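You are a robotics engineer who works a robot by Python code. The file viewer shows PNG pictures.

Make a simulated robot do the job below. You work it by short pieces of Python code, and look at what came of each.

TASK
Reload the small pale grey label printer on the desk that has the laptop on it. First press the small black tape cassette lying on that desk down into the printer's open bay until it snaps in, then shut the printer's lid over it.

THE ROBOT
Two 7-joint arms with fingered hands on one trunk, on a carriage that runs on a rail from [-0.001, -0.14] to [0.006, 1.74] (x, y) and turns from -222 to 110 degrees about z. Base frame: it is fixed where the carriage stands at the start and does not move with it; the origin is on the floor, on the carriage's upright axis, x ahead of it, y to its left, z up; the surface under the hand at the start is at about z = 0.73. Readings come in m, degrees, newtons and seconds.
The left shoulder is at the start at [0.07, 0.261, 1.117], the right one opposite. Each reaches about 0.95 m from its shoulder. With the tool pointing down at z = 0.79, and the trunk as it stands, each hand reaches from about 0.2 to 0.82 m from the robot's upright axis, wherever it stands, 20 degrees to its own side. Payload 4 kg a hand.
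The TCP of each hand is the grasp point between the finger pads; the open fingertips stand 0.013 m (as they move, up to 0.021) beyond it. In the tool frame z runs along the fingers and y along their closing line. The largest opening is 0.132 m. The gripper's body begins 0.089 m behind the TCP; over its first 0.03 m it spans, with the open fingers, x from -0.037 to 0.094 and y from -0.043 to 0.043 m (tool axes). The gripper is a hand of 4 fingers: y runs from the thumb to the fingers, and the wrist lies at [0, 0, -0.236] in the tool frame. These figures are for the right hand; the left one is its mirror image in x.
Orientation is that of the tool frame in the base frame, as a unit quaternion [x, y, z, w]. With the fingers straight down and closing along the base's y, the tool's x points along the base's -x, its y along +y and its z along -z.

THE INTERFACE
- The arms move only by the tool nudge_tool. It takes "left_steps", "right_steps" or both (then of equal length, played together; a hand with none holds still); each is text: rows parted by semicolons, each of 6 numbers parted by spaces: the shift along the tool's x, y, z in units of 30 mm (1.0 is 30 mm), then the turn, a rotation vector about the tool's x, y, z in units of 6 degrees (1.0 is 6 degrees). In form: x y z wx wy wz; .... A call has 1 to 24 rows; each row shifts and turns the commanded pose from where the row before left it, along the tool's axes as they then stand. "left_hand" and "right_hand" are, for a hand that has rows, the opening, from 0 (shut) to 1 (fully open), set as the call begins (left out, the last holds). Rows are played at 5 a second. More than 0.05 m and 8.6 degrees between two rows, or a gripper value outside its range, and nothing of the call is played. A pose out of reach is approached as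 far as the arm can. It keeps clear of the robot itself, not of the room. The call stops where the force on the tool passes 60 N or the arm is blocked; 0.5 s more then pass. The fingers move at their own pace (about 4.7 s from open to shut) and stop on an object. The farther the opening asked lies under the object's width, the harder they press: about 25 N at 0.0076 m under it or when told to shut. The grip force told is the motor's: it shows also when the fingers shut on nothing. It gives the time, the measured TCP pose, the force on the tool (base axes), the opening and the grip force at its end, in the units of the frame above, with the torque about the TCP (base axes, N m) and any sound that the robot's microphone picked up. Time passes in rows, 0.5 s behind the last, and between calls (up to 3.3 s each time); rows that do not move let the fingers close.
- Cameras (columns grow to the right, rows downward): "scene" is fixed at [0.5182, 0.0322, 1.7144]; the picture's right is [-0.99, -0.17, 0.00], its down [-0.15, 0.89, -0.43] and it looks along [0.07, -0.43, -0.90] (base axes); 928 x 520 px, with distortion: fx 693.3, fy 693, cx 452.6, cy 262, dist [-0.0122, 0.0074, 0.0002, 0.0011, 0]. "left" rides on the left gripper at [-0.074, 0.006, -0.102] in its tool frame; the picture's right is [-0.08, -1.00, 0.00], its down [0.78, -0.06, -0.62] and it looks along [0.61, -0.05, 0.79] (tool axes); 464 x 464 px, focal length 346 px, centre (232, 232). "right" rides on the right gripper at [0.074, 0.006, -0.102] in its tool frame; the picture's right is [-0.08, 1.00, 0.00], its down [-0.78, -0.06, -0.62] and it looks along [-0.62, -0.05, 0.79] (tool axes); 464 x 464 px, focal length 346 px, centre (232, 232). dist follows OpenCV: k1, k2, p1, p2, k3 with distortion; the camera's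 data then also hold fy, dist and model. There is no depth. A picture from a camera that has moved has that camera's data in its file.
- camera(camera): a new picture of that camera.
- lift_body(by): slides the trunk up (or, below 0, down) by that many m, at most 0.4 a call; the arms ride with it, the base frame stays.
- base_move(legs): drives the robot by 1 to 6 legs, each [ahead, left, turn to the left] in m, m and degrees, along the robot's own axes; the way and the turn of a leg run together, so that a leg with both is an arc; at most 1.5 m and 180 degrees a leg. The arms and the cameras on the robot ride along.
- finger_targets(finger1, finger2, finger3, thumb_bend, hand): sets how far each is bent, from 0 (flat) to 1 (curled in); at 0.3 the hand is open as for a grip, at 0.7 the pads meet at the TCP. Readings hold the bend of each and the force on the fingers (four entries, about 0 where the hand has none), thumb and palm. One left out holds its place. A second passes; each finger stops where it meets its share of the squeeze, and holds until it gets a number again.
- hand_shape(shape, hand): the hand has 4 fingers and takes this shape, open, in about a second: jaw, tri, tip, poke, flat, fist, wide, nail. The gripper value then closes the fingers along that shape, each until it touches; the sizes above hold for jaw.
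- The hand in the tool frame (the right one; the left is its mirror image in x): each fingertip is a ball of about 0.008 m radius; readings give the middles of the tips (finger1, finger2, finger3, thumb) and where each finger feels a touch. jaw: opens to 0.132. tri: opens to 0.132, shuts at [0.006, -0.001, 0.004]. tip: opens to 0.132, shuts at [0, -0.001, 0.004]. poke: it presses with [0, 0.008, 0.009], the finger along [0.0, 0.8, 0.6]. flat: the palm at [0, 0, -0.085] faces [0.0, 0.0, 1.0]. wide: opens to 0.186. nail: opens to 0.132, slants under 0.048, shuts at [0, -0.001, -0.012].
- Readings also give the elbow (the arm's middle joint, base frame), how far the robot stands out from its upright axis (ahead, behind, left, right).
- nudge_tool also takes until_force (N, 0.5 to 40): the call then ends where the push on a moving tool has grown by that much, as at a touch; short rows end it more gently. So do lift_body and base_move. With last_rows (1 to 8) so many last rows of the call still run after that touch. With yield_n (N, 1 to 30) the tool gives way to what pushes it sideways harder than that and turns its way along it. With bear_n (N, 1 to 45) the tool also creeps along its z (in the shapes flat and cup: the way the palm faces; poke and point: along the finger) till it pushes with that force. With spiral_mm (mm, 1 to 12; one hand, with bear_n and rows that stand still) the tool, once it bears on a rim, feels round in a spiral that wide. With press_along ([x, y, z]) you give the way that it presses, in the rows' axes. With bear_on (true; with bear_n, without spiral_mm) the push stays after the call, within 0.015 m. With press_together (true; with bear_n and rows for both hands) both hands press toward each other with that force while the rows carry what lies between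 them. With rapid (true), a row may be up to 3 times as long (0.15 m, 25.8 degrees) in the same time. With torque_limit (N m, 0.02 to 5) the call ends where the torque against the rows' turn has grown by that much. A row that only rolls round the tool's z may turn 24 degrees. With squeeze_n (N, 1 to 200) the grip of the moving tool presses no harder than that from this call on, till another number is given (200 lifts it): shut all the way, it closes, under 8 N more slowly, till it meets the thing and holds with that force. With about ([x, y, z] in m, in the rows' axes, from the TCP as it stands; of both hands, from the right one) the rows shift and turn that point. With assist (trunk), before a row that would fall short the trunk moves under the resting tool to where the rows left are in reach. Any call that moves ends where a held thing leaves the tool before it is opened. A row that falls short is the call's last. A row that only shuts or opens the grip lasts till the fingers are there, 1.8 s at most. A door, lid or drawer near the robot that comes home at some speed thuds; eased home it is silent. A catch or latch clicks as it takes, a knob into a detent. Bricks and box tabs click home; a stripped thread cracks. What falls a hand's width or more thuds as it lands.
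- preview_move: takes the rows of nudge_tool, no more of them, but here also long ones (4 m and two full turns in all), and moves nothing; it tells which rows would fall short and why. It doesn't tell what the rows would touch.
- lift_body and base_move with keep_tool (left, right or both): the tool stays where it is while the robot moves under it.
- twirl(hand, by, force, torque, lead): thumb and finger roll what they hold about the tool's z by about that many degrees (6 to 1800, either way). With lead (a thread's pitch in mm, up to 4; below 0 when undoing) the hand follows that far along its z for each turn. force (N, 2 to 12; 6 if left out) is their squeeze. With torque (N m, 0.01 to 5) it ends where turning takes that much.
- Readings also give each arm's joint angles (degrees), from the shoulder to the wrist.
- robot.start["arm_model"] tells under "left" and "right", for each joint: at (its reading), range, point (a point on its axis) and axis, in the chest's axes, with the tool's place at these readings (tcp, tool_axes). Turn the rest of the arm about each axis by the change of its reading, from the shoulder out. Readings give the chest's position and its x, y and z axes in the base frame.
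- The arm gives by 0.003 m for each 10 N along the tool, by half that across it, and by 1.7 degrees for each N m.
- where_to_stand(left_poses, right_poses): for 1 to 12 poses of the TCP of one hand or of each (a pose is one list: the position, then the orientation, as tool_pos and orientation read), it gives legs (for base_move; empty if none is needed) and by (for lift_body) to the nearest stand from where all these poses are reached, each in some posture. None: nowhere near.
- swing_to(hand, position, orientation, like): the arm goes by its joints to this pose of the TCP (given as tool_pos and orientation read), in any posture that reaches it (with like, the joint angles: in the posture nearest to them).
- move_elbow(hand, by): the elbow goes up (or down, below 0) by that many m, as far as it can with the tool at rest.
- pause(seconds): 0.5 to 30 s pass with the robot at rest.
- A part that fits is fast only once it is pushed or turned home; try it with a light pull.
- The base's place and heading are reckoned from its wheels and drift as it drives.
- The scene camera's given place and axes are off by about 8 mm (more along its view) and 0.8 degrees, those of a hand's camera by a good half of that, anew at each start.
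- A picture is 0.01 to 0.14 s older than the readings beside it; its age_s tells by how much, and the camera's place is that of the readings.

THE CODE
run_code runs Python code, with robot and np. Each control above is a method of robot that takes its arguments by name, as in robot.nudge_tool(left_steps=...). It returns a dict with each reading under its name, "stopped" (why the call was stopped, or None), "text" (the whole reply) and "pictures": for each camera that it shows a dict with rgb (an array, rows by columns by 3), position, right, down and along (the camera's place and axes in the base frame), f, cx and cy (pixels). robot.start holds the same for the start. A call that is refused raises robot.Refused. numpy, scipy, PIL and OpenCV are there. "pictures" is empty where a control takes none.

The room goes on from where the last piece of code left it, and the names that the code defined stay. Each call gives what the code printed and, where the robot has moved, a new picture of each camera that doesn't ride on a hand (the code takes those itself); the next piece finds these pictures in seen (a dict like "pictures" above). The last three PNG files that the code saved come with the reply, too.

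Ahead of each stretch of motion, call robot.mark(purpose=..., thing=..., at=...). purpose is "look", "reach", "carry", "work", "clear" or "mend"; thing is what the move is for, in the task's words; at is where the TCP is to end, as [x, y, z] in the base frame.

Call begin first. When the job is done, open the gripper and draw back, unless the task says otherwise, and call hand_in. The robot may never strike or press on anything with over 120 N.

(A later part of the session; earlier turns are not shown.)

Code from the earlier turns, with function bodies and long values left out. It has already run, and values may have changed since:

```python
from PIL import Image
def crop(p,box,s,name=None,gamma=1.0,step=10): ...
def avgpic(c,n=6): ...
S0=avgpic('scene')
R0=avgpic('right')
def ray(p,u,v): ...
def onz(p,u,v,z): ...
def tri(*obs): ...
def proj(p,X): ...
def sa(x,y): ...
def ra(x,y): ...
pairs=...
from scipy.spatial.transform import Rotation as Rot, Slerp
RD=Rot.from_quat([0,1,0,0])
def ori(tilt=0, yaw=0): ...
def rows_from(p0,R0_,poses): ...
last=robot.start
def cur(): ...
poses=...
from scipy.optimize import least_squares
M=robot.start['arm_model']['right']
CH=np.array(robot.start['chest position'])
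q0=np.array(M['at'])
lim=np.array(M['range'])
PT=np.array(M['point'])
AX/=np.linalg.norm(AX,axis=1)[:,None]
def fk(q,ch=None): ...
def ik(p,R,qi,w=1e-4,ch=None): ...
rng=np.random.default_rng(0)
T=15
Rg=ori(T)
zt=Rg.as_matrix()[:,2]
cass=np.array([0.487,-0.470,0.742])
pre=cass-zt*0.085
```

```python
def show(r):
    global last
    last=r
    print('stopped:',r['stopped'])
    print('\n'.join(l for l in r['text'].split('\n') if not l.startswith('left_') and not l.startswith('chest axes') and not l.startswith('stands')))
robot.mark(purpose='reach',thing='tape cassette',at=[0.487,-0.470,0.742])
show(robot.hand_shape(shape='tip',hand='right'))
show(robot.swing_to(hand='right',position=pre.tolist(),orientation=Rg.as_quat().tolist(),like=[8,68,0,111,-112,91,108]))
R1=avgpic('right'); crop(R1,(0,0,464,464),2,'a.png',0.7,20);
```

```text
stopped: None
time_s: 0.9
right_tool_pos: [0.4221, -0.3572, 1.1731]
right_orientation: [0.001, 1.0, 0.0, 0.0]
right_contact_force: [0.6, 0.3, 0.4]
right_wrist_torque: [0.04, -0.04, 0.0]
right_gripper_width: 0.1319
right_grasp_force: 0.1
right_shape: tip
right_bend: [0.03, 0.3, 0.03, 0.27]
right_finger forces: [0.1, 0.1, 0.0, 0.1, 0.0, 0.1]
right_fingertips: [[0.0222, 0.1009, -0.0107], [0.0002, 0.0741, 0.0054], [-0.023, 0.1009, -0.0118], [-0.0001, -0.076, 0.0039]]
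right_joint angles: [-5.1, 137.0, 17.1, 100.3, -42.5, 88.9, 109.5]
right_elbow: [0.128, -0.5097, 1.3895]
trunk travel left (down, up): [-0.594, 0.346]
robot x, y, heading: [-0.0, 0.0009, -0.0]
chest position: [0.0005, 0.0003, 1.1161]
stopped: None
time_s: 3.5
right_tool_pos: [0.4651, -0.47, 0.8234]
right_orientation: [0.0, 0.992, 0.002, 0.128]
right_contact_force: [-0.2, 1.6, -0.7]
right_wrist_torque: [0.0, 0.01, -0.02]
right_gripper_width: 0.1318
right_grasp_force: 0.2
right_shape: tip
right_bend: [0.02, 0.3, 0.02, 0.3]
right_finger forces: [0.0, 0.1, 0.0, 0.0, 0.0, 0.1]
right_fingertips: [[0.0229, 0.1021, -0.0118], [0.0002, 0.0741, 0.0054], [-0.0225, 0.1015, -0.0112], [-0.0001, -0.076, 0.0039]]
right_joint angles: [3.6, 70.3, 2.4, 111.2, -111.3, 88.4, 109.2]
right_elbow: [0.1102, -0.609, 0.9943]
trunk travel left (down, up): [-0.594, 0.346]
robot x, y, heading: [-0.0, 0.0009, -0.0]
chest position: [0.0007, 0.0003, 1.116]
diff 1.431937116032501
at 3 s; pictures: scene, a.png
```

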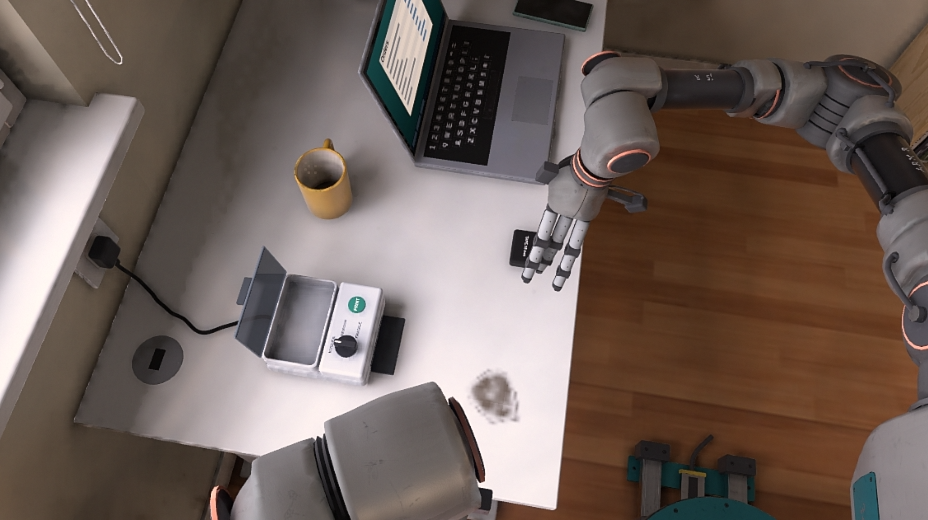

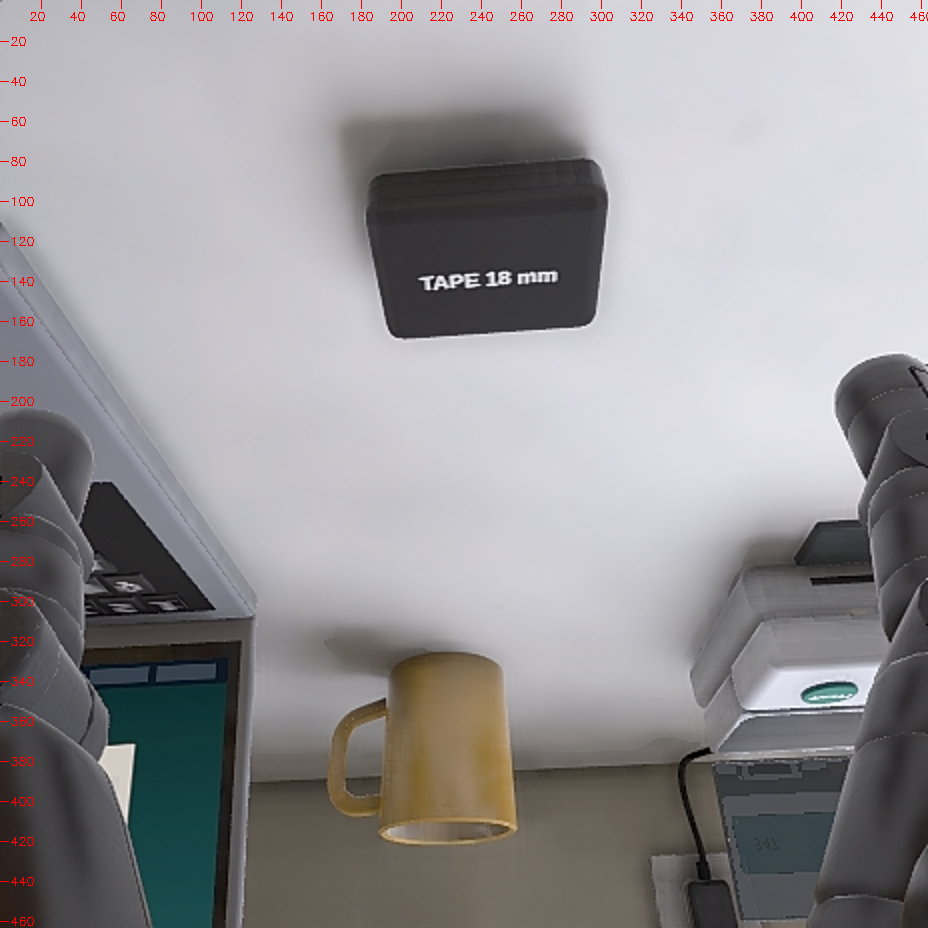

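```python
S1=avgpic('scene'); st1=last
crop(R1,(170,65,320,180),8,'a.png',0.45)
a=crop(R1,(335,250,464,464),5,None,0.7); b=crop(R1,(100,250,280,464),5,None,0.7)
Image.fromarray(np.hstack([b,a])).save('b.png')
a=crop(S1,(505,220,595,300),9,None,0.6); b=crop(S0,(575,170,665,250),9,None,0.6)
Image.fromarray(np.hstack([b,a])).save('c.png')
def tips(st):
    return np.array(st['right_tool_pos'])+Rot.from_quat(st['right_orientation']).apply(np.array(st['right_fingertips']))
print(proj(S0,tips(robot.start)));print(proj(S1,tips(st1)));print(proj(R1,tips(st1)))
print({k:v for k,v in R1.items() if k!='rgb'})
print(tri((R0,158.8,87.5),(R1,244.2,139.3)))
```

```text
diff 0.7971589025198939
[[644.5235 231.9607]
 [617.8918 228.5136]
 [592.533  224.6455]
 [628.3692  96.4899]]
[[556.8027 289.1927]
 [539.364  271.5942]
 [526.0825 280.6944]
 [550.8891 182.6238]]
[[584.657  154.03  ]
 [433.4663 195.7554]
 [513.3863 267.7079]
 [ 36.4617 223.7691]]
{'position': array([ 0.3675, -0.4646,  0.9042]), 'right': array([0.0752, 0.9969, 0.0217]), 'down': array([ 0.6009, -0.0627,  0.7968]), 'along': array([ 0.7957, -0.0469, -0.6038]), 'f': 345.8, 'cx': 232.0, 'cy': 232.0, 'age_s': 0.031}
(array([ 0.4811, -0.4646,  0.7594]), [np.float64(0.0010201139742543233), np.float64(0.0010201139742543263)])
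at 3 s; pictures: a.png, b.png, c.png
```

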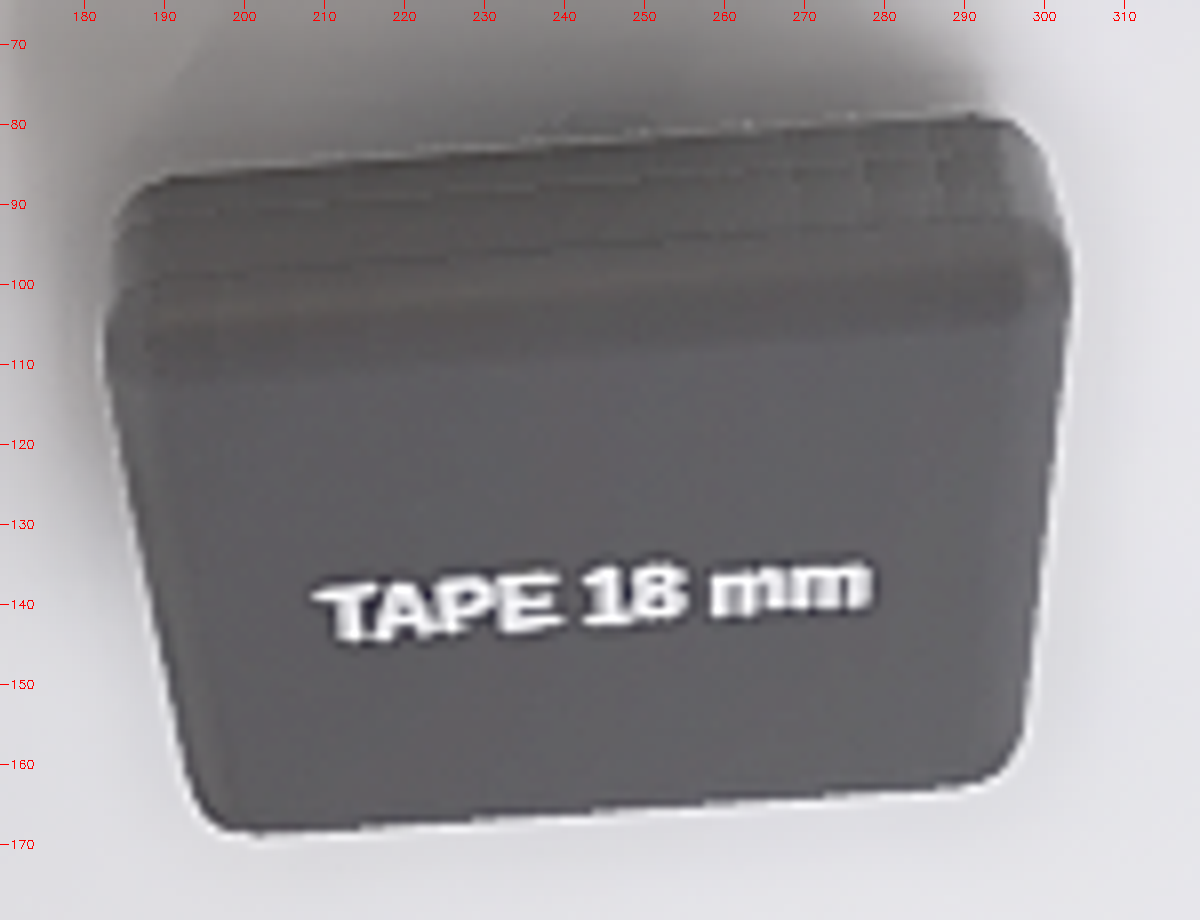

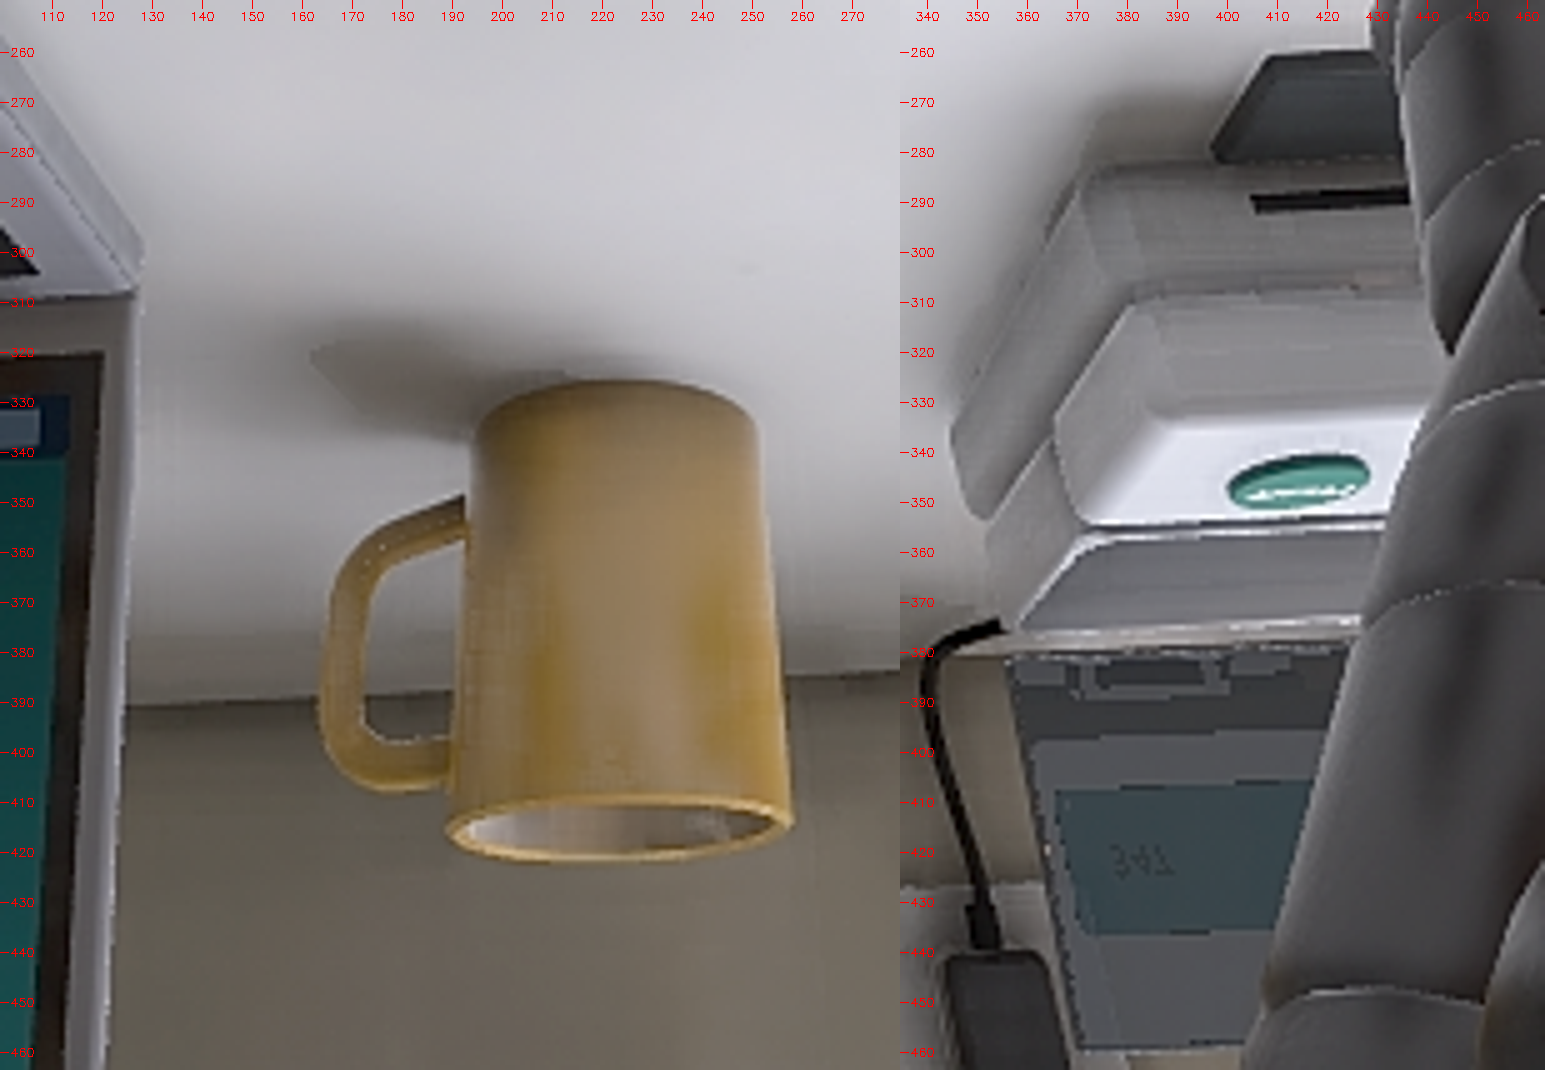

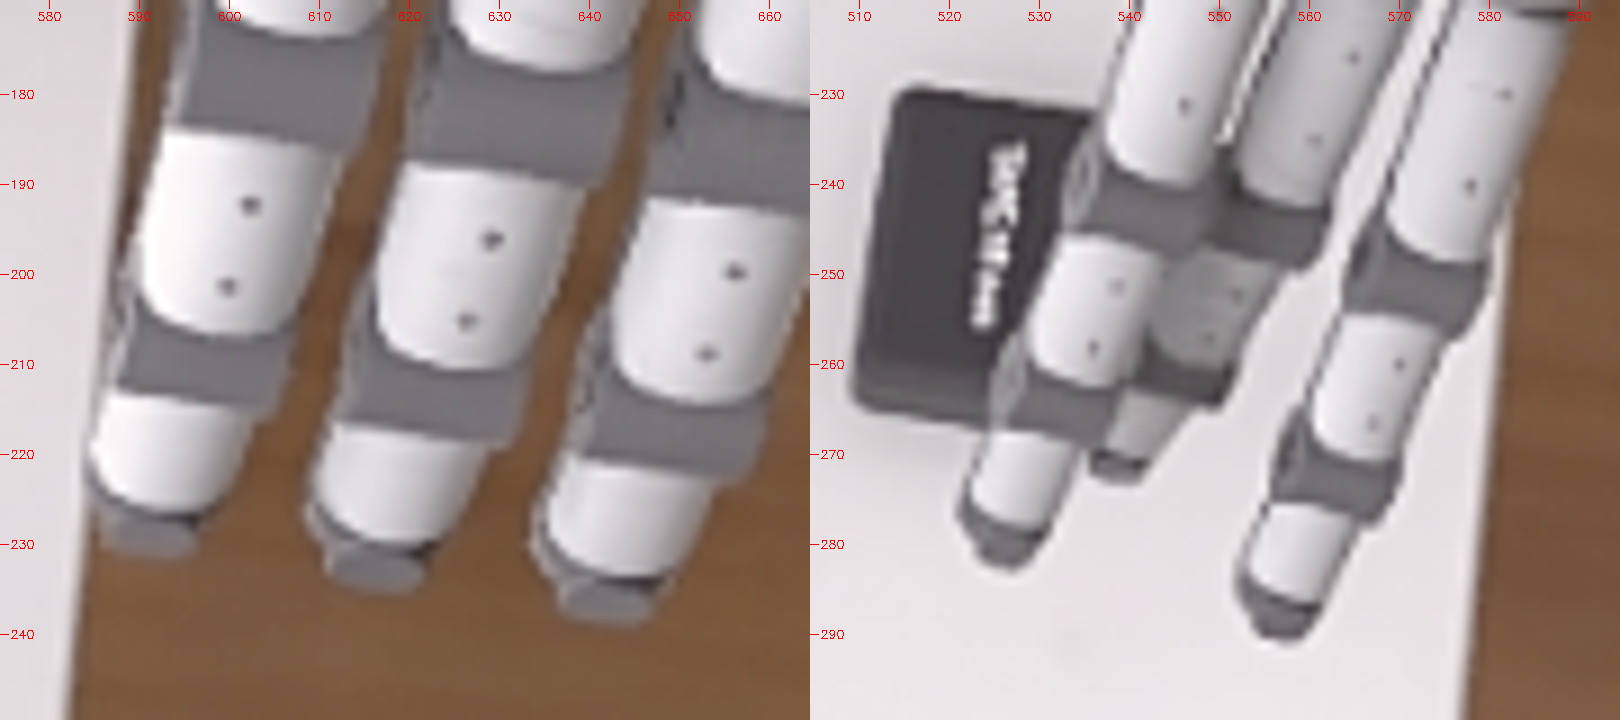

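```python
PICS={'S0':S0,'R0':R0,'R1':R1}
OBS={k:{'S0':(*a,0.8),'R0':(*b,0.8)} for k,(a,b) in pairs.items()}
for k in ['bay far -y','bay far +y','bay near -y','bay near +y','cass far -y','desk far corner']:
    OBS[k]={c:(*v[:2],1.5) for c,v in OBS[k].items()}
OBS['print']={'S0':(356.4,304.2,.3),'R0':(270.5,225.4,.3),'R1':(414.2,345.9,.5)}
OBS['cass text']={'S0':(525.1,245.5,.4),'R0':(158.8,87.6,.4),'R1':(243.8,139.3,.6)}
OBS['lid -y top']['R1']=(369,460.5,1); OBS['lid -y bot']['R1']=(355.5,380.7,1)
OBS['tray -y']['R1']=(407.5,262.5,1.5)
OBS['mug']={'S0':(320,168,1),'R0':(168.3,285.3,1),'R1':(223.7,415,1)}
OBS['slot']={'R0':(265.4,196.5,.6),'R1':(405,290.3,.6)}
KNOWN=[('S0',tips(robot.start)[2],(592.8,220.5),1.5),('S0',tips(robot.start)[1],(617.5,224),1.5),('S0',tips(robot.start)[0],(642.5,227.5),1.5),
('S0',tips(st1)[2],(527,275.5),1.2),('S0',tips(st1)[0],(557.5,283.5),1.2),('R1',tips(st1)[1],(442,199),5),('R1',tips(st1)[3],(22,225),5)]
def adj(p,x):
    x=x[:6] if 'dist' in p else x[6:12]
    B=np.stack([p['right'],p['down'],p['along']],1); q=dict(p)
    q['position']=p['position']+B@x[:3]; B2=B@Rot.from_rotvec(x[3:]).as_matrix()
    q['right'],q['down'],q['along']=B2.T; return q
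sig=np.r_[.006,.006,.01,[np.radians(.6)]*3,.003,.003,.005,[np.radians(.4)]*3]
def BA(verbose=True):
    names=list(OBS); X0=[tri(*[(PICS[c],*v[:2]) for c,v in OBS[k].items()])[0] for k in names]
    def f(x):
        C={c:adj(p,x) for c,p in PICS.items()}; r=[x[:12]/sig]
        for i,k in enumerate(names):
            for c,v in OBS[k].items(): r.append((proj(C[c],x[12+3*i:15+3*i])[0]-v[:2])/v[2])
        for c,X,uv,s in KNOWN: r.append((proj(C[c],X)[0]-uv)/s)
        return np.concatenate(r)
    s=least_squares(f,np.r_[np.zeros(12),np.ravel(X0)],x_scale=0.01,loss='soft_l1')
    sd=np.sqrt(np.diag(np.linalg.inv(s.jac.T@s.jac)))
    print('cost',s.cost,len(s.fun),'cam',s.x[:12],s.x[:12]/sig)
    out={k:s.x[12+3*i:15+3*i] for i,k in enumerate(names)}
    if verbose:
        for i,k in enumerate(names): print(k,out[k],sd[12+3*i:15+3*i])
        print(s.fun[-2*len(KNOWN):])
    return s.x[:12],out
cx,PTS=BA()
C1=adj(R1,cx); zc=PTS['cass text'][2]
for q in [(182.5,108),(303.5,100),(192.5,163),(297.5,157)]: print('side',onz(C1,*q,zc-0.003))
for q in [(205,168.7),(288,163)]: print('far',onz(C1,*q,zc-0.001))
for q in [(195,99),(290,92)]: print('near top',onz(C1,*q,zc-0.004))
for h in (0.018,0.02,0.022): print(h,[onz(C1,*q,zc-h) for q in [(195,86.3),(290,79)]])
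```

```text
cost 7.685515567093051 122 cam [-0.0027  0.0008 -0.0131 -0.0049  0.0001  0.0054  0.0004 -0.0018  0.007  -0.0056  0.0082 -0.0019] [-0.444   0.1307 -1.3145 -0.4699  0.0141  0.5131  0.1393 -0.6009  1.3988 -0.7988  1.173  -0.2684]
print [ 0.7208 -0.3068  0.7896] [0.0014 0.002  0.0019]
lid -y top [ 0.8489 -0.34    0.8748] [0.0019 0.0027 0.0022]
lid +y top [ 0.8485 -0.2046  0.8759] [0.0026 0.0028 0.0033]
lid -y bot [ 0.8345 -0.3393  0.7933] [0.0021 0.0026 0.0023]
lid +y bot [ 0.8339 -0.2046  0.7956] [0.0026 0.0028 0.0037]
tray -y [ 0.6548 -0.3171  0.734 ] [0.0017 0.0018 0.0022]
tray +y [ 0.6545 -0.2275  0.7342] [0.0021 0.002  0.0039]
panel far -y [ 0.7523 -0.3394  0.7877] [0.0022 0.0024 0.0036]
panel far +y [ 0.7528 -0.2023  0.7852] [0.0024 0.0024 0.0037]
panel near -y [ 0.6921 -0.3399  0.7856] [0.002  0.0021 0.0035]
panel near +y [ 0.6923 -0.203   0.7832] [0.0022 0.0022 0.0039]
bay near -y [ 0.757  -0.3395  0.7889] [0.0033 0.003  0.0058]
bay near +y [ 0.758  -0.2049  0.7859] [0.0032 0.0028 0.0054]
bay far -y [ 0.8333 -0.3392  0.791 ] [0.0039 0.0037 0.0066]
bay far +y [ 0.8353 -0.2036  0.7898] [0.0037 0.0032 0.0059]
knob mark [ 0.7313 -0.2423  0.8072] [0.0021 0.0023 0.0034]
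cass text [ 0.4894 -0.4624  0.7499] [0.0014 0.0011 0.002 ]
cass far -y [ 0.5106 -0.492   0.7445] [0.0025 0.0036 0.0083]
desk far corner [ 1.0885 -0.0845  0.7403] [0.0056 0.0045 0.0069]
mug [ 0.8175 -0.5021  0.828 ] [0.0023 0.0024 0.002 ]
slot [ 0.689  -0.3117  0.7452] [0.0021 0.002  0.002 ]
[-0.3574 -0.0717 -0.255   0.0327  0.4737 -0.1429 -0.0293  0.4733 -0.1673  0.6598 -0.3417 -0.3101 -0.2715  0.1785]
side [ 0.4702 -0.4917  0.7469]
side [ 0.4708 -0.4323  0.7469]
side [ 0.506  -0.4925  0.7469]
side [ 0.5069 -0.4322  0.7469]
far [ 0.5092 -0.4856  0.7489]
far [ 0.5092 -0.4377  0.7489]
near top [ 0.4665 -0.485   0.7459]
near top [ 0.4666 -0.439   0.7459]
0.018 [array([ 0.468 , -0.4857,  0.7319]), array([ 0.4681, -0.4372,  0.7319])]
0.02 [array([ 0.4692, -0.486 ,  0.7299]), array([ 0.4692, -0.4368,  0.7299])]
0.022 [array([ 0.4704, -0.4863,  0.7279]), array([ 0.4704, -0.4365,  0.7279])]
at 3 s; pictures: none, as the robot has not moved
```

```python
def ease(n):
    s=np.arange(1,n+1)/n; return s*s*(3-2*s)
def line(p,R,n,lin=False):
    p0,Ra=cur(); sl=Slerp([0,1],Rot.concatenate([Ra,R]))
    S=np.arange(1,n+1)/n if lin else ease(n)
    return [(p0+(np.array(p)-p0)*s,sl(min(s,1))) for s in S]
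def go(poses,**kw):
    r=robot.nudge_tool(right_steps=rows_from(*cur(),poses),**kw); show(r); return r
g=np.array([0.489,-0.4615,0.744])-0.012*zt
robot.mark(purpose='reach',thing='tape cassette',at=g.tolist())
go(line(g,Rg,9),right_hand=0.62)
st2=last; R2=avgpic('right'); crop(R2,(0,0,464,464),2,'a.png',0.55,20); print(tips(st2)); print(proj(adj(R2,cx),tips(st2)),proj(adj(R2,cx),PTS['cass text']))
```

```text
stopped: None
time_s: 5.5
right_tool_pos: [0.4872, -0.4615, 0.7566]
right_orientation: [0.0, 0.991, -0.001, 0.133]
right_contact_force: [-1.1, -0.1, -0.1]
right_wrist_torque: [-0.03, 0.03, -0.02]
right_gripper_width: 0.0817
right_grasp_force: 0.0
right_shape: tip
right_bend: [0.02, 0.45, 0.02, 0.45]
right_finger forces: [0.1, 0.1, 0.0, 0.0, 0.0, 0.1]
right_fingertips: [[0.0222, 0.1005, -0.01], [-0.0002, 0.0487, 0.0046], [-0.0235, 0.1, -0.0105], [-0.0003, -0.0501, 0.0037]]
right_joint angles: [6.6, 63.6, -5.6, 106.3, -119.6, 84.1, 107.1]
right_elbow: [0.1193, -0.5892, 0.953]
right joints allow a turn about the tool's z of: [90.0, -280.0]
trunk travel left (down, up): [-0.594, 0.346]
robot x, y, heading: [-0.0, 0.0009, -0.0]
chest position: [0.0006, 0.0003, 1.1161]
diff 13.30257258224336
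[[ 0.4632 -0.361   0.7602]
 [ 0.4886 -0.4128  0.7521]
 [ 0.5071 -0.3615  0.7727]
 [ 0.4885 -0.5116  0.7532]]
[[588.8173 159.4204]
 [365.8404 208.4815]
 [515.0969 278.0793]
 [ 89.9071 227.0296]] [[225.5861 213.4294]]
at 6 s; pictures: scene, a.png
```

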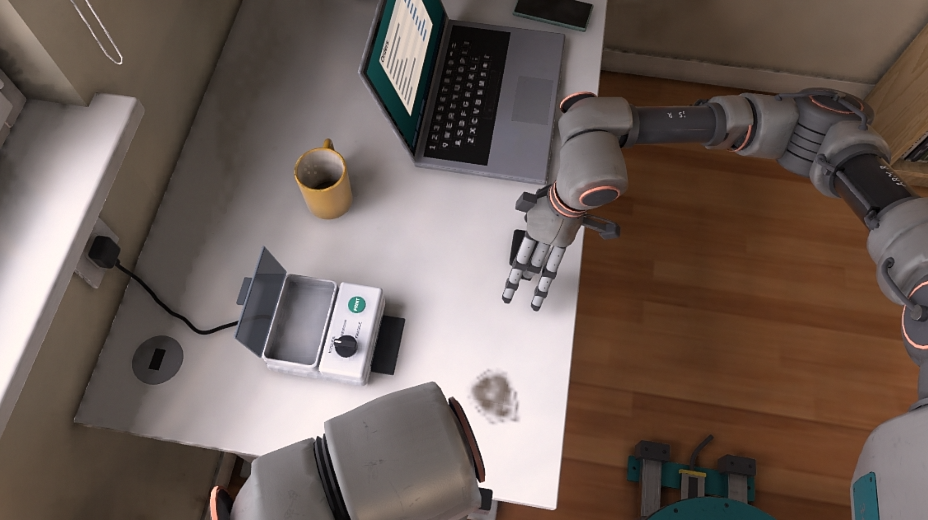

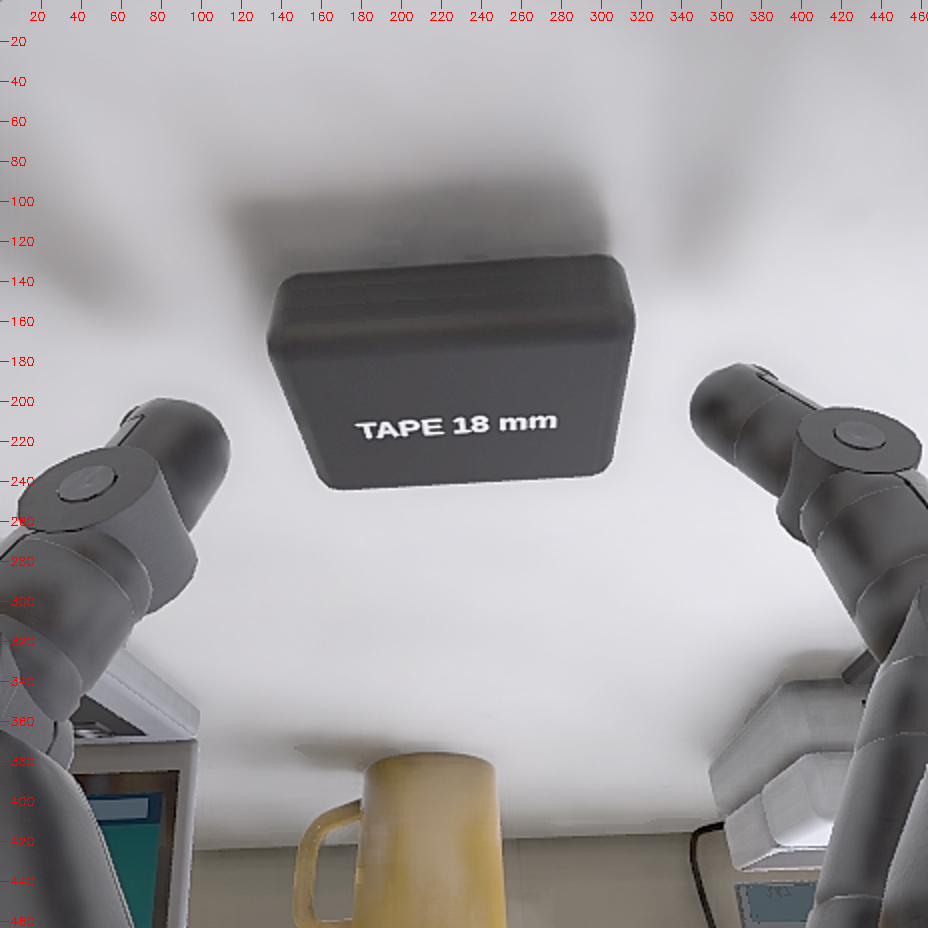

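```python
R2=avgpic('right'); PICS['R2']=R2
print(R2['position'],Rot.from_quat(st2['right_orientation']).inv().apply(R2['position']-st2['right_tool_pos']))
OBS['cass text']['R2']=(227.3,211.8,.8)
KNOWN+= [('R2',tips(st2)[1],(367,204),4),('R2',tips(st2)[3],(90,222),4)]
cx,PTS=BA()
C=adj(R2,cx); zc=PTS['cass text'][2]
for q in [(133,172),(317,160),(160,237),(305.5,229)]: print('side',onz(C,*q,zc-0.003))
for q in [(175,244),(295,236.7)]: print('far',onz(C,*q,zc-0.001))
for h in (0.016,0.018,0.02,0.022): print(h,[onz(C,*q,zc-h) for q in [(152,135.3),(298,126)]])
crop(R2,(110,110,340,260),5,'a.png',0.45);
```

```text
diff 0.9427950356718192
[ 0.3878 -0.4552  0.8355] [ 0.0751  0.0061 -0.1023]
cost 9.299439603491233 128 cam [-0.0016  0.0009 -0.0141 -0.005  -0.0017  0.0045 -0.0001 -0.0009  0.0062 -0.0059  0.0106 -0.0027] [-0.2721  0.1489 -1.4147 -0.4761 -0.1578  0.431  -0.0314 -0.3076  1.2412 -0.849   1.521  -0.3923]
print [ 0.7214 -0.3059  0.7907] [0.0014 0.0017 0.0016]
lid -y top [ 0.8494 -0.3389  0.8762] [0.0019 0.0025 0.0019]
lid +y top [ 0.8487 -0.2035  0.8773] [0.0025 0.0025 0.003 ]
lid -y bot [ 0.8351 -0.3383  0.7945] [0.0021 0.0023 0.002 ]
lid +y bot [ 0.8342 -0.2035  0.797 ] [0.0026 0.0025 0.0035]
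tray -y [ 0.6554 -0.3163  0.7348] [0.0017 0.0016 0.0021]
tray +y [ 0.655  -0.2266  0.7353] [0.0021 0.0018 0.0038]
panel far -y [ 0.7529 -0.3384  0.7887] [0.0022 0.0021 0.0035]
panel far +y [ 0.7532 -0.2012  0.7865] [0.0023 0.0021 0.0035]
panel near -y [ 0.6927 -0.339   0.7866] [0.002  0.0019 0.0034]
panel near +y [ 0.6927 -0.2021  0.7844] [0.0022 0.0019 0.0037]
bay near -y [ 0.7576 -0.3385  0.79  ] [0.0033 0.0028 0.0057]
bay near +y [ 0.7584 -0.2038  0.7872] [0.0032 0.0026 0.0053]
bay far -y [ 0.8339 -0.3381  0.7922] [0.0039 0.0034 0.0065]
bay far +y [ 0.8356 -0.2024  0.7912] [0.0037 0.003  0.0057]
knob mark [ 0.7317 -0.2414  0.8084] [0.0021 0.002  0.0032]
cass text [ 0.4904 -0.4623  0.7495] [0.0013 0.0008 0.0015]
cass far -y [ 0.5115 -0.4916  0.7448] [0.0025 0.0036 0.0082]
desk far corner [ 1.0885 -0.0828  0.7423] [0.0055 0.0042 0.0067]
mug [ 0.8183 -0.5014  0.8291] [0.0023 0.0023 0.0017]
slot [ 0.6897 -0.3108  0.7461] [0.0021 0.0018 0.0018]
[-0.3665 -0.0692 -0.2804  0.0449  0.4313 -0.1199  0.3333  0.412   0.1795  0.6166 -0.5439 -0.7461  0.0391 -0.3585 -0.3824  0.5393  0.3034  0.5968]
side [ 0.4705 -0.4918  0.7465]
side [ 0.4705 -0.4313  0.7465]
side [ 0.5078 -0.4916  0.7465]
side [ 0.5079 -0.4311  0.7465]
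far [ 0.5106 -0.4857  0.7485]
far [ 0.5102 -0.4355  0.7485]
0.016 [array([ 0.4663, -0.4859,  0.7335]), array([ 0.4666, -0.436 ,  0.7335])]
0.018 [array([ 0.4678, -0.4865,  0.7315]), array([ 0.4681, -0.4356,  0.7315])]
0.02 [array([ 0.4693, -0.4871,  0.7295]), array([ 0.4697, -0.4352,  0.7295])]
0.022 [array([ 0.4708, -0.4877,  0.7275]), array([ 0.4712, -0.4348,  0.7275])]
at 6 s; pictures: a.png
```

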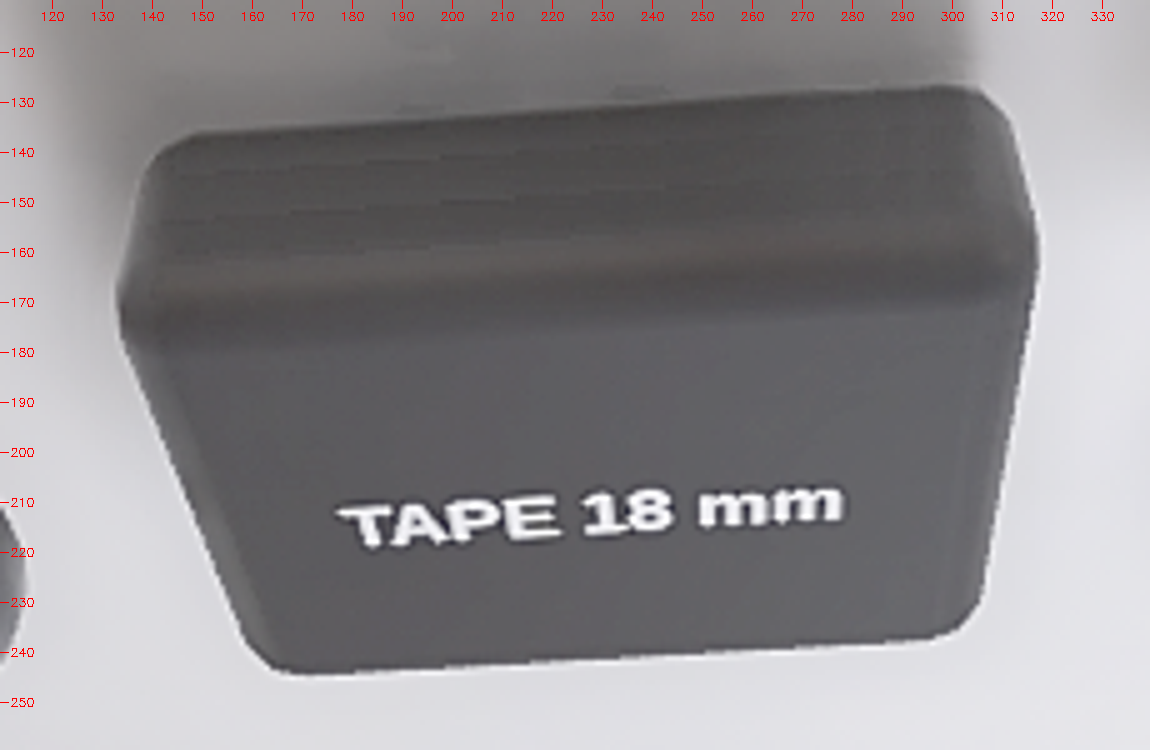

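```python
g=np.array([0.4897,-0.4610,0.7413])-0.0042*zt
robot.mark(purpose='reach',thing='tape cassette',at=g.tolist())
go(line(g,Rg,3,lin=True),right_hand=0.54,until_force=5)
show(robot.nudge_tool(right_steps='0 0 0 0 0 0',right_hand=0.0,squeeze_n=18))
st3=last; R3=robot.camera(camera='right')['pictures']['right']; crop(R3,(0,0,464,464),2,'a.png',0.55,20); print(tips(st3))
```

```text
stopped: None
time_s: 6.6
right_tool_pos: [0.4883, -0.4618, 0.7456]
right_orientation: [0.0, 0.991, -0.001, 0.133]
right_contact_force: [0.6, -0.9, 0.8]
right_wrist_torque: [-0.02, -0.03, 0.0]
right_gripper_width: 0.0712
right_grasp_force: 0.1
right_shape: tip
right_bend: [0.04, 0.49, 0.04, 0.48]
right_finger forces: [0.1, 0.0, 0.0, 0.1, 0.0, 0.0]
right_fingertips: [[0.0226, 0.0991, -0.0093], [-0.0002, 0.0426, 0.0055], [-0.0236, 0.099, -0.0093], [0.0005, -0.0458, 0.0034]]
right_joint angles: [6.2, 62.8, -6.2, 105.6, -120.6, 83.1, 106.8]
right_elbow: [0.1201, -0.5929, 0.9472]
right joints allow a turn about the tool's z of: [100.0, -280.0]
trunk travel left (down, up): [-0.594, 0.346]
robot x, y, heading: [-0.0, 0.0009, -0.0]
chest position: [0.0005, 0.0003, 1.1161]
stopped: None
time_s: 8.1
right_tool_pos: [0.4883, -0.4618, 0.7457]
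right_orientation: [0.0, 0.991, -0.001, 0.133]
right_contact_force: [-0.3, 0.0, -0.1]
right_mean force: [-0.16, -0.01, 0.11]
right_wrist_torque: [-0.01, 0.01, 0.02]
right_gripper_width: 0.0541
right_grasp_force: 17.9
right_shape: tip
right_bend: [0.11, 0.54, 0.11, 0.53]
right_finger forces: [0.0, 16.9, 0.1, 0.0, 16.9, 0.1]
right_fingertips: [[0.0226, 0.0929, -0.0039], [0.0003, 0.0339, 0.0052], [-0.023, 0.0932, -0.0036], [-0.0004, -0.0374, 0.0031]]
right_touch: [-, [0.0005, 0.0293, 0.0058], -, [0.0, -0.0307, 0.0031]]
right_joint angles: [6.2, 62.8, -6.2, 105.6, -120.6, 83.1, 106.8]
right_elbow: [0.1201, -0.5929, 0.9472]
right joints allow a turn about the tool's z of: [100.0, -280.0]
trunk travel left (down, up): [-0.594, 0.346]
robot x, y, heading: [-0.0, 0.0009, -0.0]
chest position: [0.0005, 0.0003, 1.1161]
[[ 0.4655 -0.3689  0.7433]
 [ 0.4894 -0.4279  0.7405]
 [ 0.5096 -0.3686  0.7551]
 [ 0.4895 -0.4992  0.7429]]
at 8 s; pictures: scene, a.png
```

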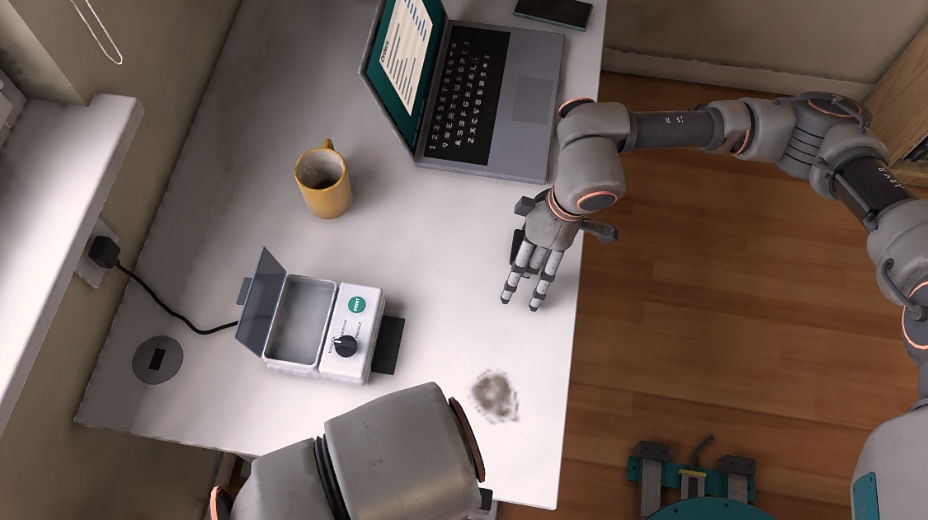

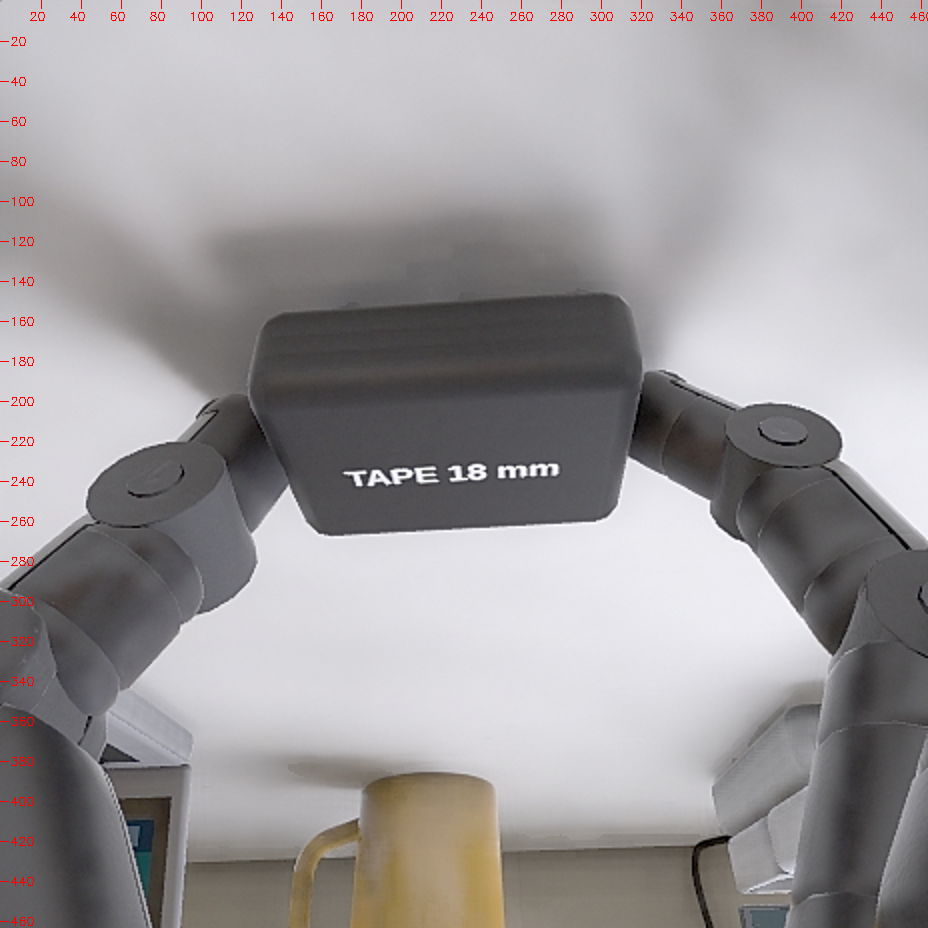

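```python
def bez(Pts,s):
    Pts=np.array(Pts,float)
    while len(Pts)>1: Pts=Pts[:-1]*(1-s)+Pts[1:]*s
    return Pts[0]
def bezpath(Pts,Ra,Rb,n):
    ss=np.linspace(0,1,400); Q=np.array([bez(Pts,s) for s in ss]); L=np.r_[0,np.cumsum(np.linalg.norm(np.diff(Q,axis=0),axis=1))]
    sl=Slerp([0,1],Rot.concatenate([Ra,Rb]))
    return [(bez(Pts,np.interp(e*L[-1],L,ss)),sl(min(e,1))) for e in ease(n)]
p0,Ra=cur(); Rh=Ra
over=np.array([0.783,-0.269,0.855])
path=bezpath([p0,p0+[0,0,0.15],[0.66,-0.29,0.90],over],Ra,Rh,16)
print(np.array([p for p,_ in path]))
pv=robot.preview_move(right_steps=rows_from(*cur(),path+[((0.795,-0.269,0.81),Rh),((0.795,-0.269,0.765),Rh)]))['text']; print(pv)
if 'fall short' not in pv:
    robot.mark(purpose='carry',thing='tape cassette',at=[0.795,-0.269,0.78])
    go(path)
    st4=last; R4=robot.camera(camera='right')['pictures']['right']; crop(R4,(0,0,464,464),2,'a.png',0.7,20)
```

```text
[[ 0.4884 -0.4617  0.7505]
 [ 0.4892 -0.4609  0.764 ]
 [ 0.4927 -0.4574  0.7845]
 [ 0.5016 -0.449   0.809 ]
 [ 0.5175 -0.4342  0.8329]
 [ 0.5401 -0.4141  0.8526]
 [ 0.5675 -0.3909  0.8666]
 [ 0.598  -0.3667  0.8754]
 [ 0.63   -0.3432  0.8794]
 [ 0.6622 -0.3217  0.8797]
 [ 0.6932 -0.3034  0.877 ]
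 [ 0.7218 -0.289   0.8723]
 [ 0.7466 -0.2789  0.8665]
 [ 0.766  -0.2728  0.8608]
 [ 0.7785 -0.2698  0.8566]
 [ 0.783  -0.269   0.855 ]]
every row is in reach
right fingertips at the last pose, as now bent (base frame): [[0.771, -0.175, 0.761], [0.795, -0.234, 0.758], [0.815, -0.175, 0.773], [0.795, -0.305, 0.76]]
stopped: None
time_s: 11.8
right_tool_pos: [0.7818, -0.267, 0.8532]
right_orientation: [0.0, 0.992, -0.003, 0.129]
right_contact_force: [0.0, 0.2, -0.7]
right_wrist_torque: [-0.01, -0.02, 0.02]
right_gripper_width: 0.0543
right_grasp_force: 18.1
right_shape: tip
right_bend: [0.26, 0.54, 0.26, 0.53]
right_finger forces: [0.1, 17.0, 0.0, 0.1, 17.0, 0.1]
right_fingertips: [[0.0228, 0.0775, 0.0041], [0.0003, 0.0339, 0.0052], [-0.0222, 0.0775, 0.0046], [-0.0004, -0.0374, 0.0031]]
right_touch: [-, [-0.0002, 0.0292, 0.0055], -, [-0.0002, -0.0303, 0.0023]]
right_joint angles: [70.5, 21.1, -40.5, 47.3, -136.6, 90.5, 101.5]
right_elbow: [0.4148, -0.374, 1.0233]
right joints allow a turn about the tool's z of: [80.0, -280.0]
trunk travel left (down, up): [-0.594, 0.346]
robot x, y, heading: [-0.0, 0.0009, -0.0]
chest position: [0.0006, 0.0003, 1.116]
at 12 s; pictures: scene, a.png
```

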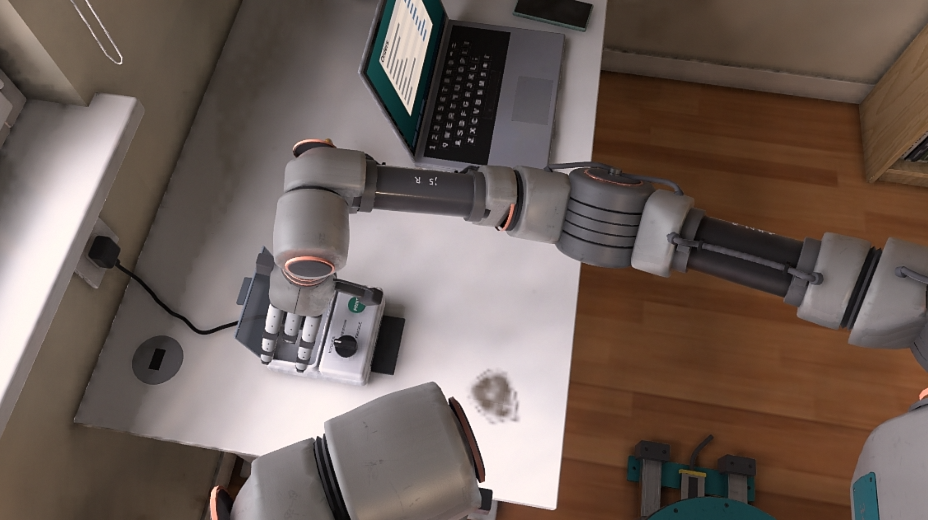

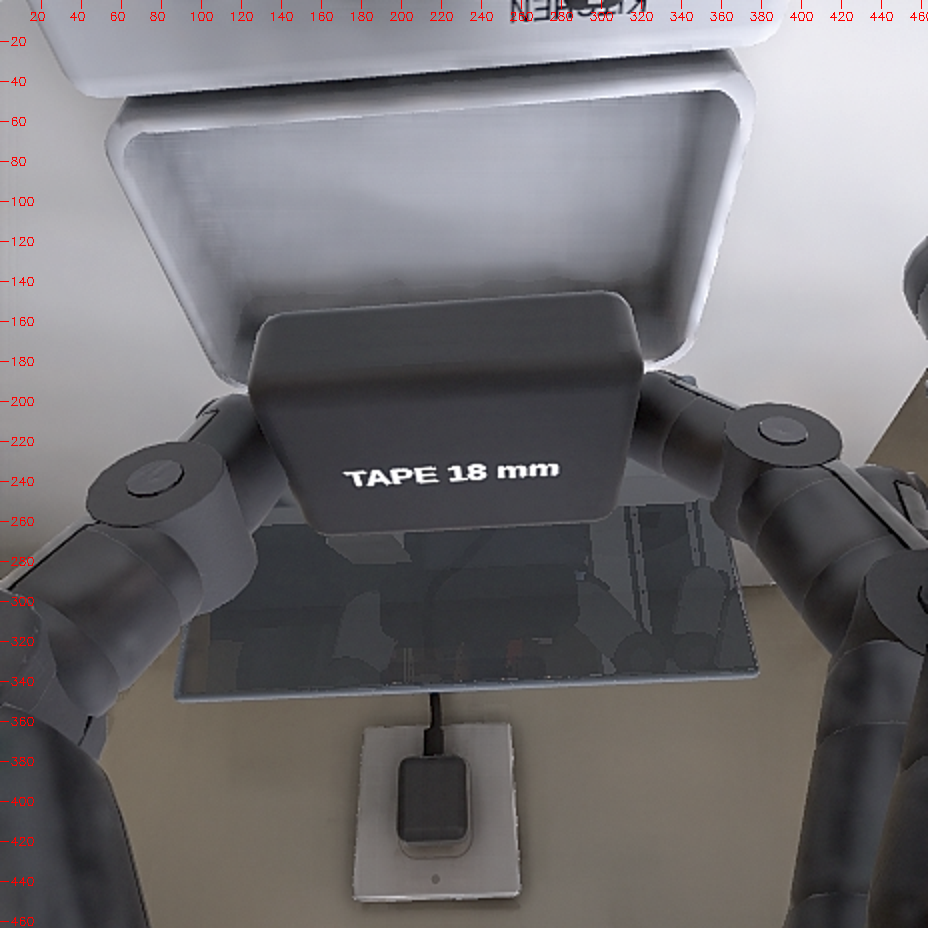

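```python
R4=avgpic('right'); PICS['R4']=R4
print(R4['position'],Rot.from_quat(st4['right_orientation']).inv().apply(R4['position']-st4['right_tool_pos']))
crop(R4,(30,10,400,215),4,'a.png',1.0,20)
a=crop(R4,(70,320,130,370),10,None,0.6); b=crop(R4,(340,310,400,360),10,None,0.6)
Image.fromarray(np.hstack([a,b])).save('b.png')
OBS['lid -y top']['R4']=(87,350.5,1.5); OBS['lid +y top']['R4']=(379.5,339,1.5)
cx,PTS=BA()
```

```text
diff 3.1249427145263575
[ 0.6841 -0.2618  0.934 ] [ 0.0738  0.0046 -0.1031]
cost 10.263812367420138 132 cam [-0.0018  0.0009 -0.0123 -0.0046 -0.0008  0.0054  0.0002 -0.0006  0.0067 -0.0042  0.0086 -0.0023] [-0.3074  0.1571 -1.2292 -0.4394 -0.0739  0.5161  0.0832 -0.1879  1.3496 -0.596   1.2356 -0.3319]
print [ 0.7207 -0.3069  0.7903] [0.0012 0.0011 0.0013]
lid -y top [ 0.8485 -0.3404  0.8753] [0.0016 0.0012 0.0013]
lid +y top [ 0.8485 -0.2048  0.8754] [0.0019 0.0011 0.0015]
lid -y bot [ 0.8343 -0.3393  0.7938] [0.0019 0.0015 0.0017]
lid +y bot [ 0.8336 -0.2047  0.7964] [0.0023 0.0016 0.0032]
tray -y [ 0.6548 -0.3171  0.7347] [0.0015 0.0012 0.0019]
tray +y [ 0.6545 -0.2275  0.735 ] [0.0018 0.0014 0.0037]
panel far -y [ 0.7522 -0.3393  0.7884] [0.002  0.0016 0.0033]
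panel far +y [ 0.7526 -0.2023  0.786 ] [0.002  0.0015 0.0033]
panel near -y [ 0.6921 -0.3398  0.7863] [0.0018 0.0015 0.0033]
panel near +y [ 0.6922 -0.2031  0.784 ] [0.0019 0.0015 0.0035]
bay near -y [ 0.7568 -0.3394  0.7897] [0.0032 0.0025 0.0057]
bay near +y [ 0.7578 -0.2049  0.7867] [0.003  0.002  0.0052]
bay far -y [ 0.8331 -0.3391  0.7917] [0.0038 0.0029 0.0064]
bay far +y [ 0.835  -0.2037  0.7906] [0.0034 0.0022 0.0056]
knob mark [ 0.7311 -0.2424  0.808 ] [0.0019 0.0014 0.0031]
cass text [ 0.4898 -0.4623  0.7503] [0.0012 0.0008 0.0013]
cass far -y [ 0.5109 -0.4922  0.7445] [0.0024 0.0036 0.0083]
desk far corner [ 1.0881 -0.0846  0.7408] [0.0052 0.0026 0.0064]
mug [ 0.8174 -0.502   0.8286] [0.002  0.0016 0.0016]
slot [ 0.689  -0.3118  0.746 ] [0.0019 0.0014 0.0016]
[-0.3896 -0.0791 -0.2588  0.0275  0.5    -0.1466  0.0761  0.5771 -0.0301  0.771  -0.3727 -0.8862 -0.1378 -0.4195 -0.2808  0.3918  0.1189  0.5117]
at 12 s; pictures: a.png, b.png
```

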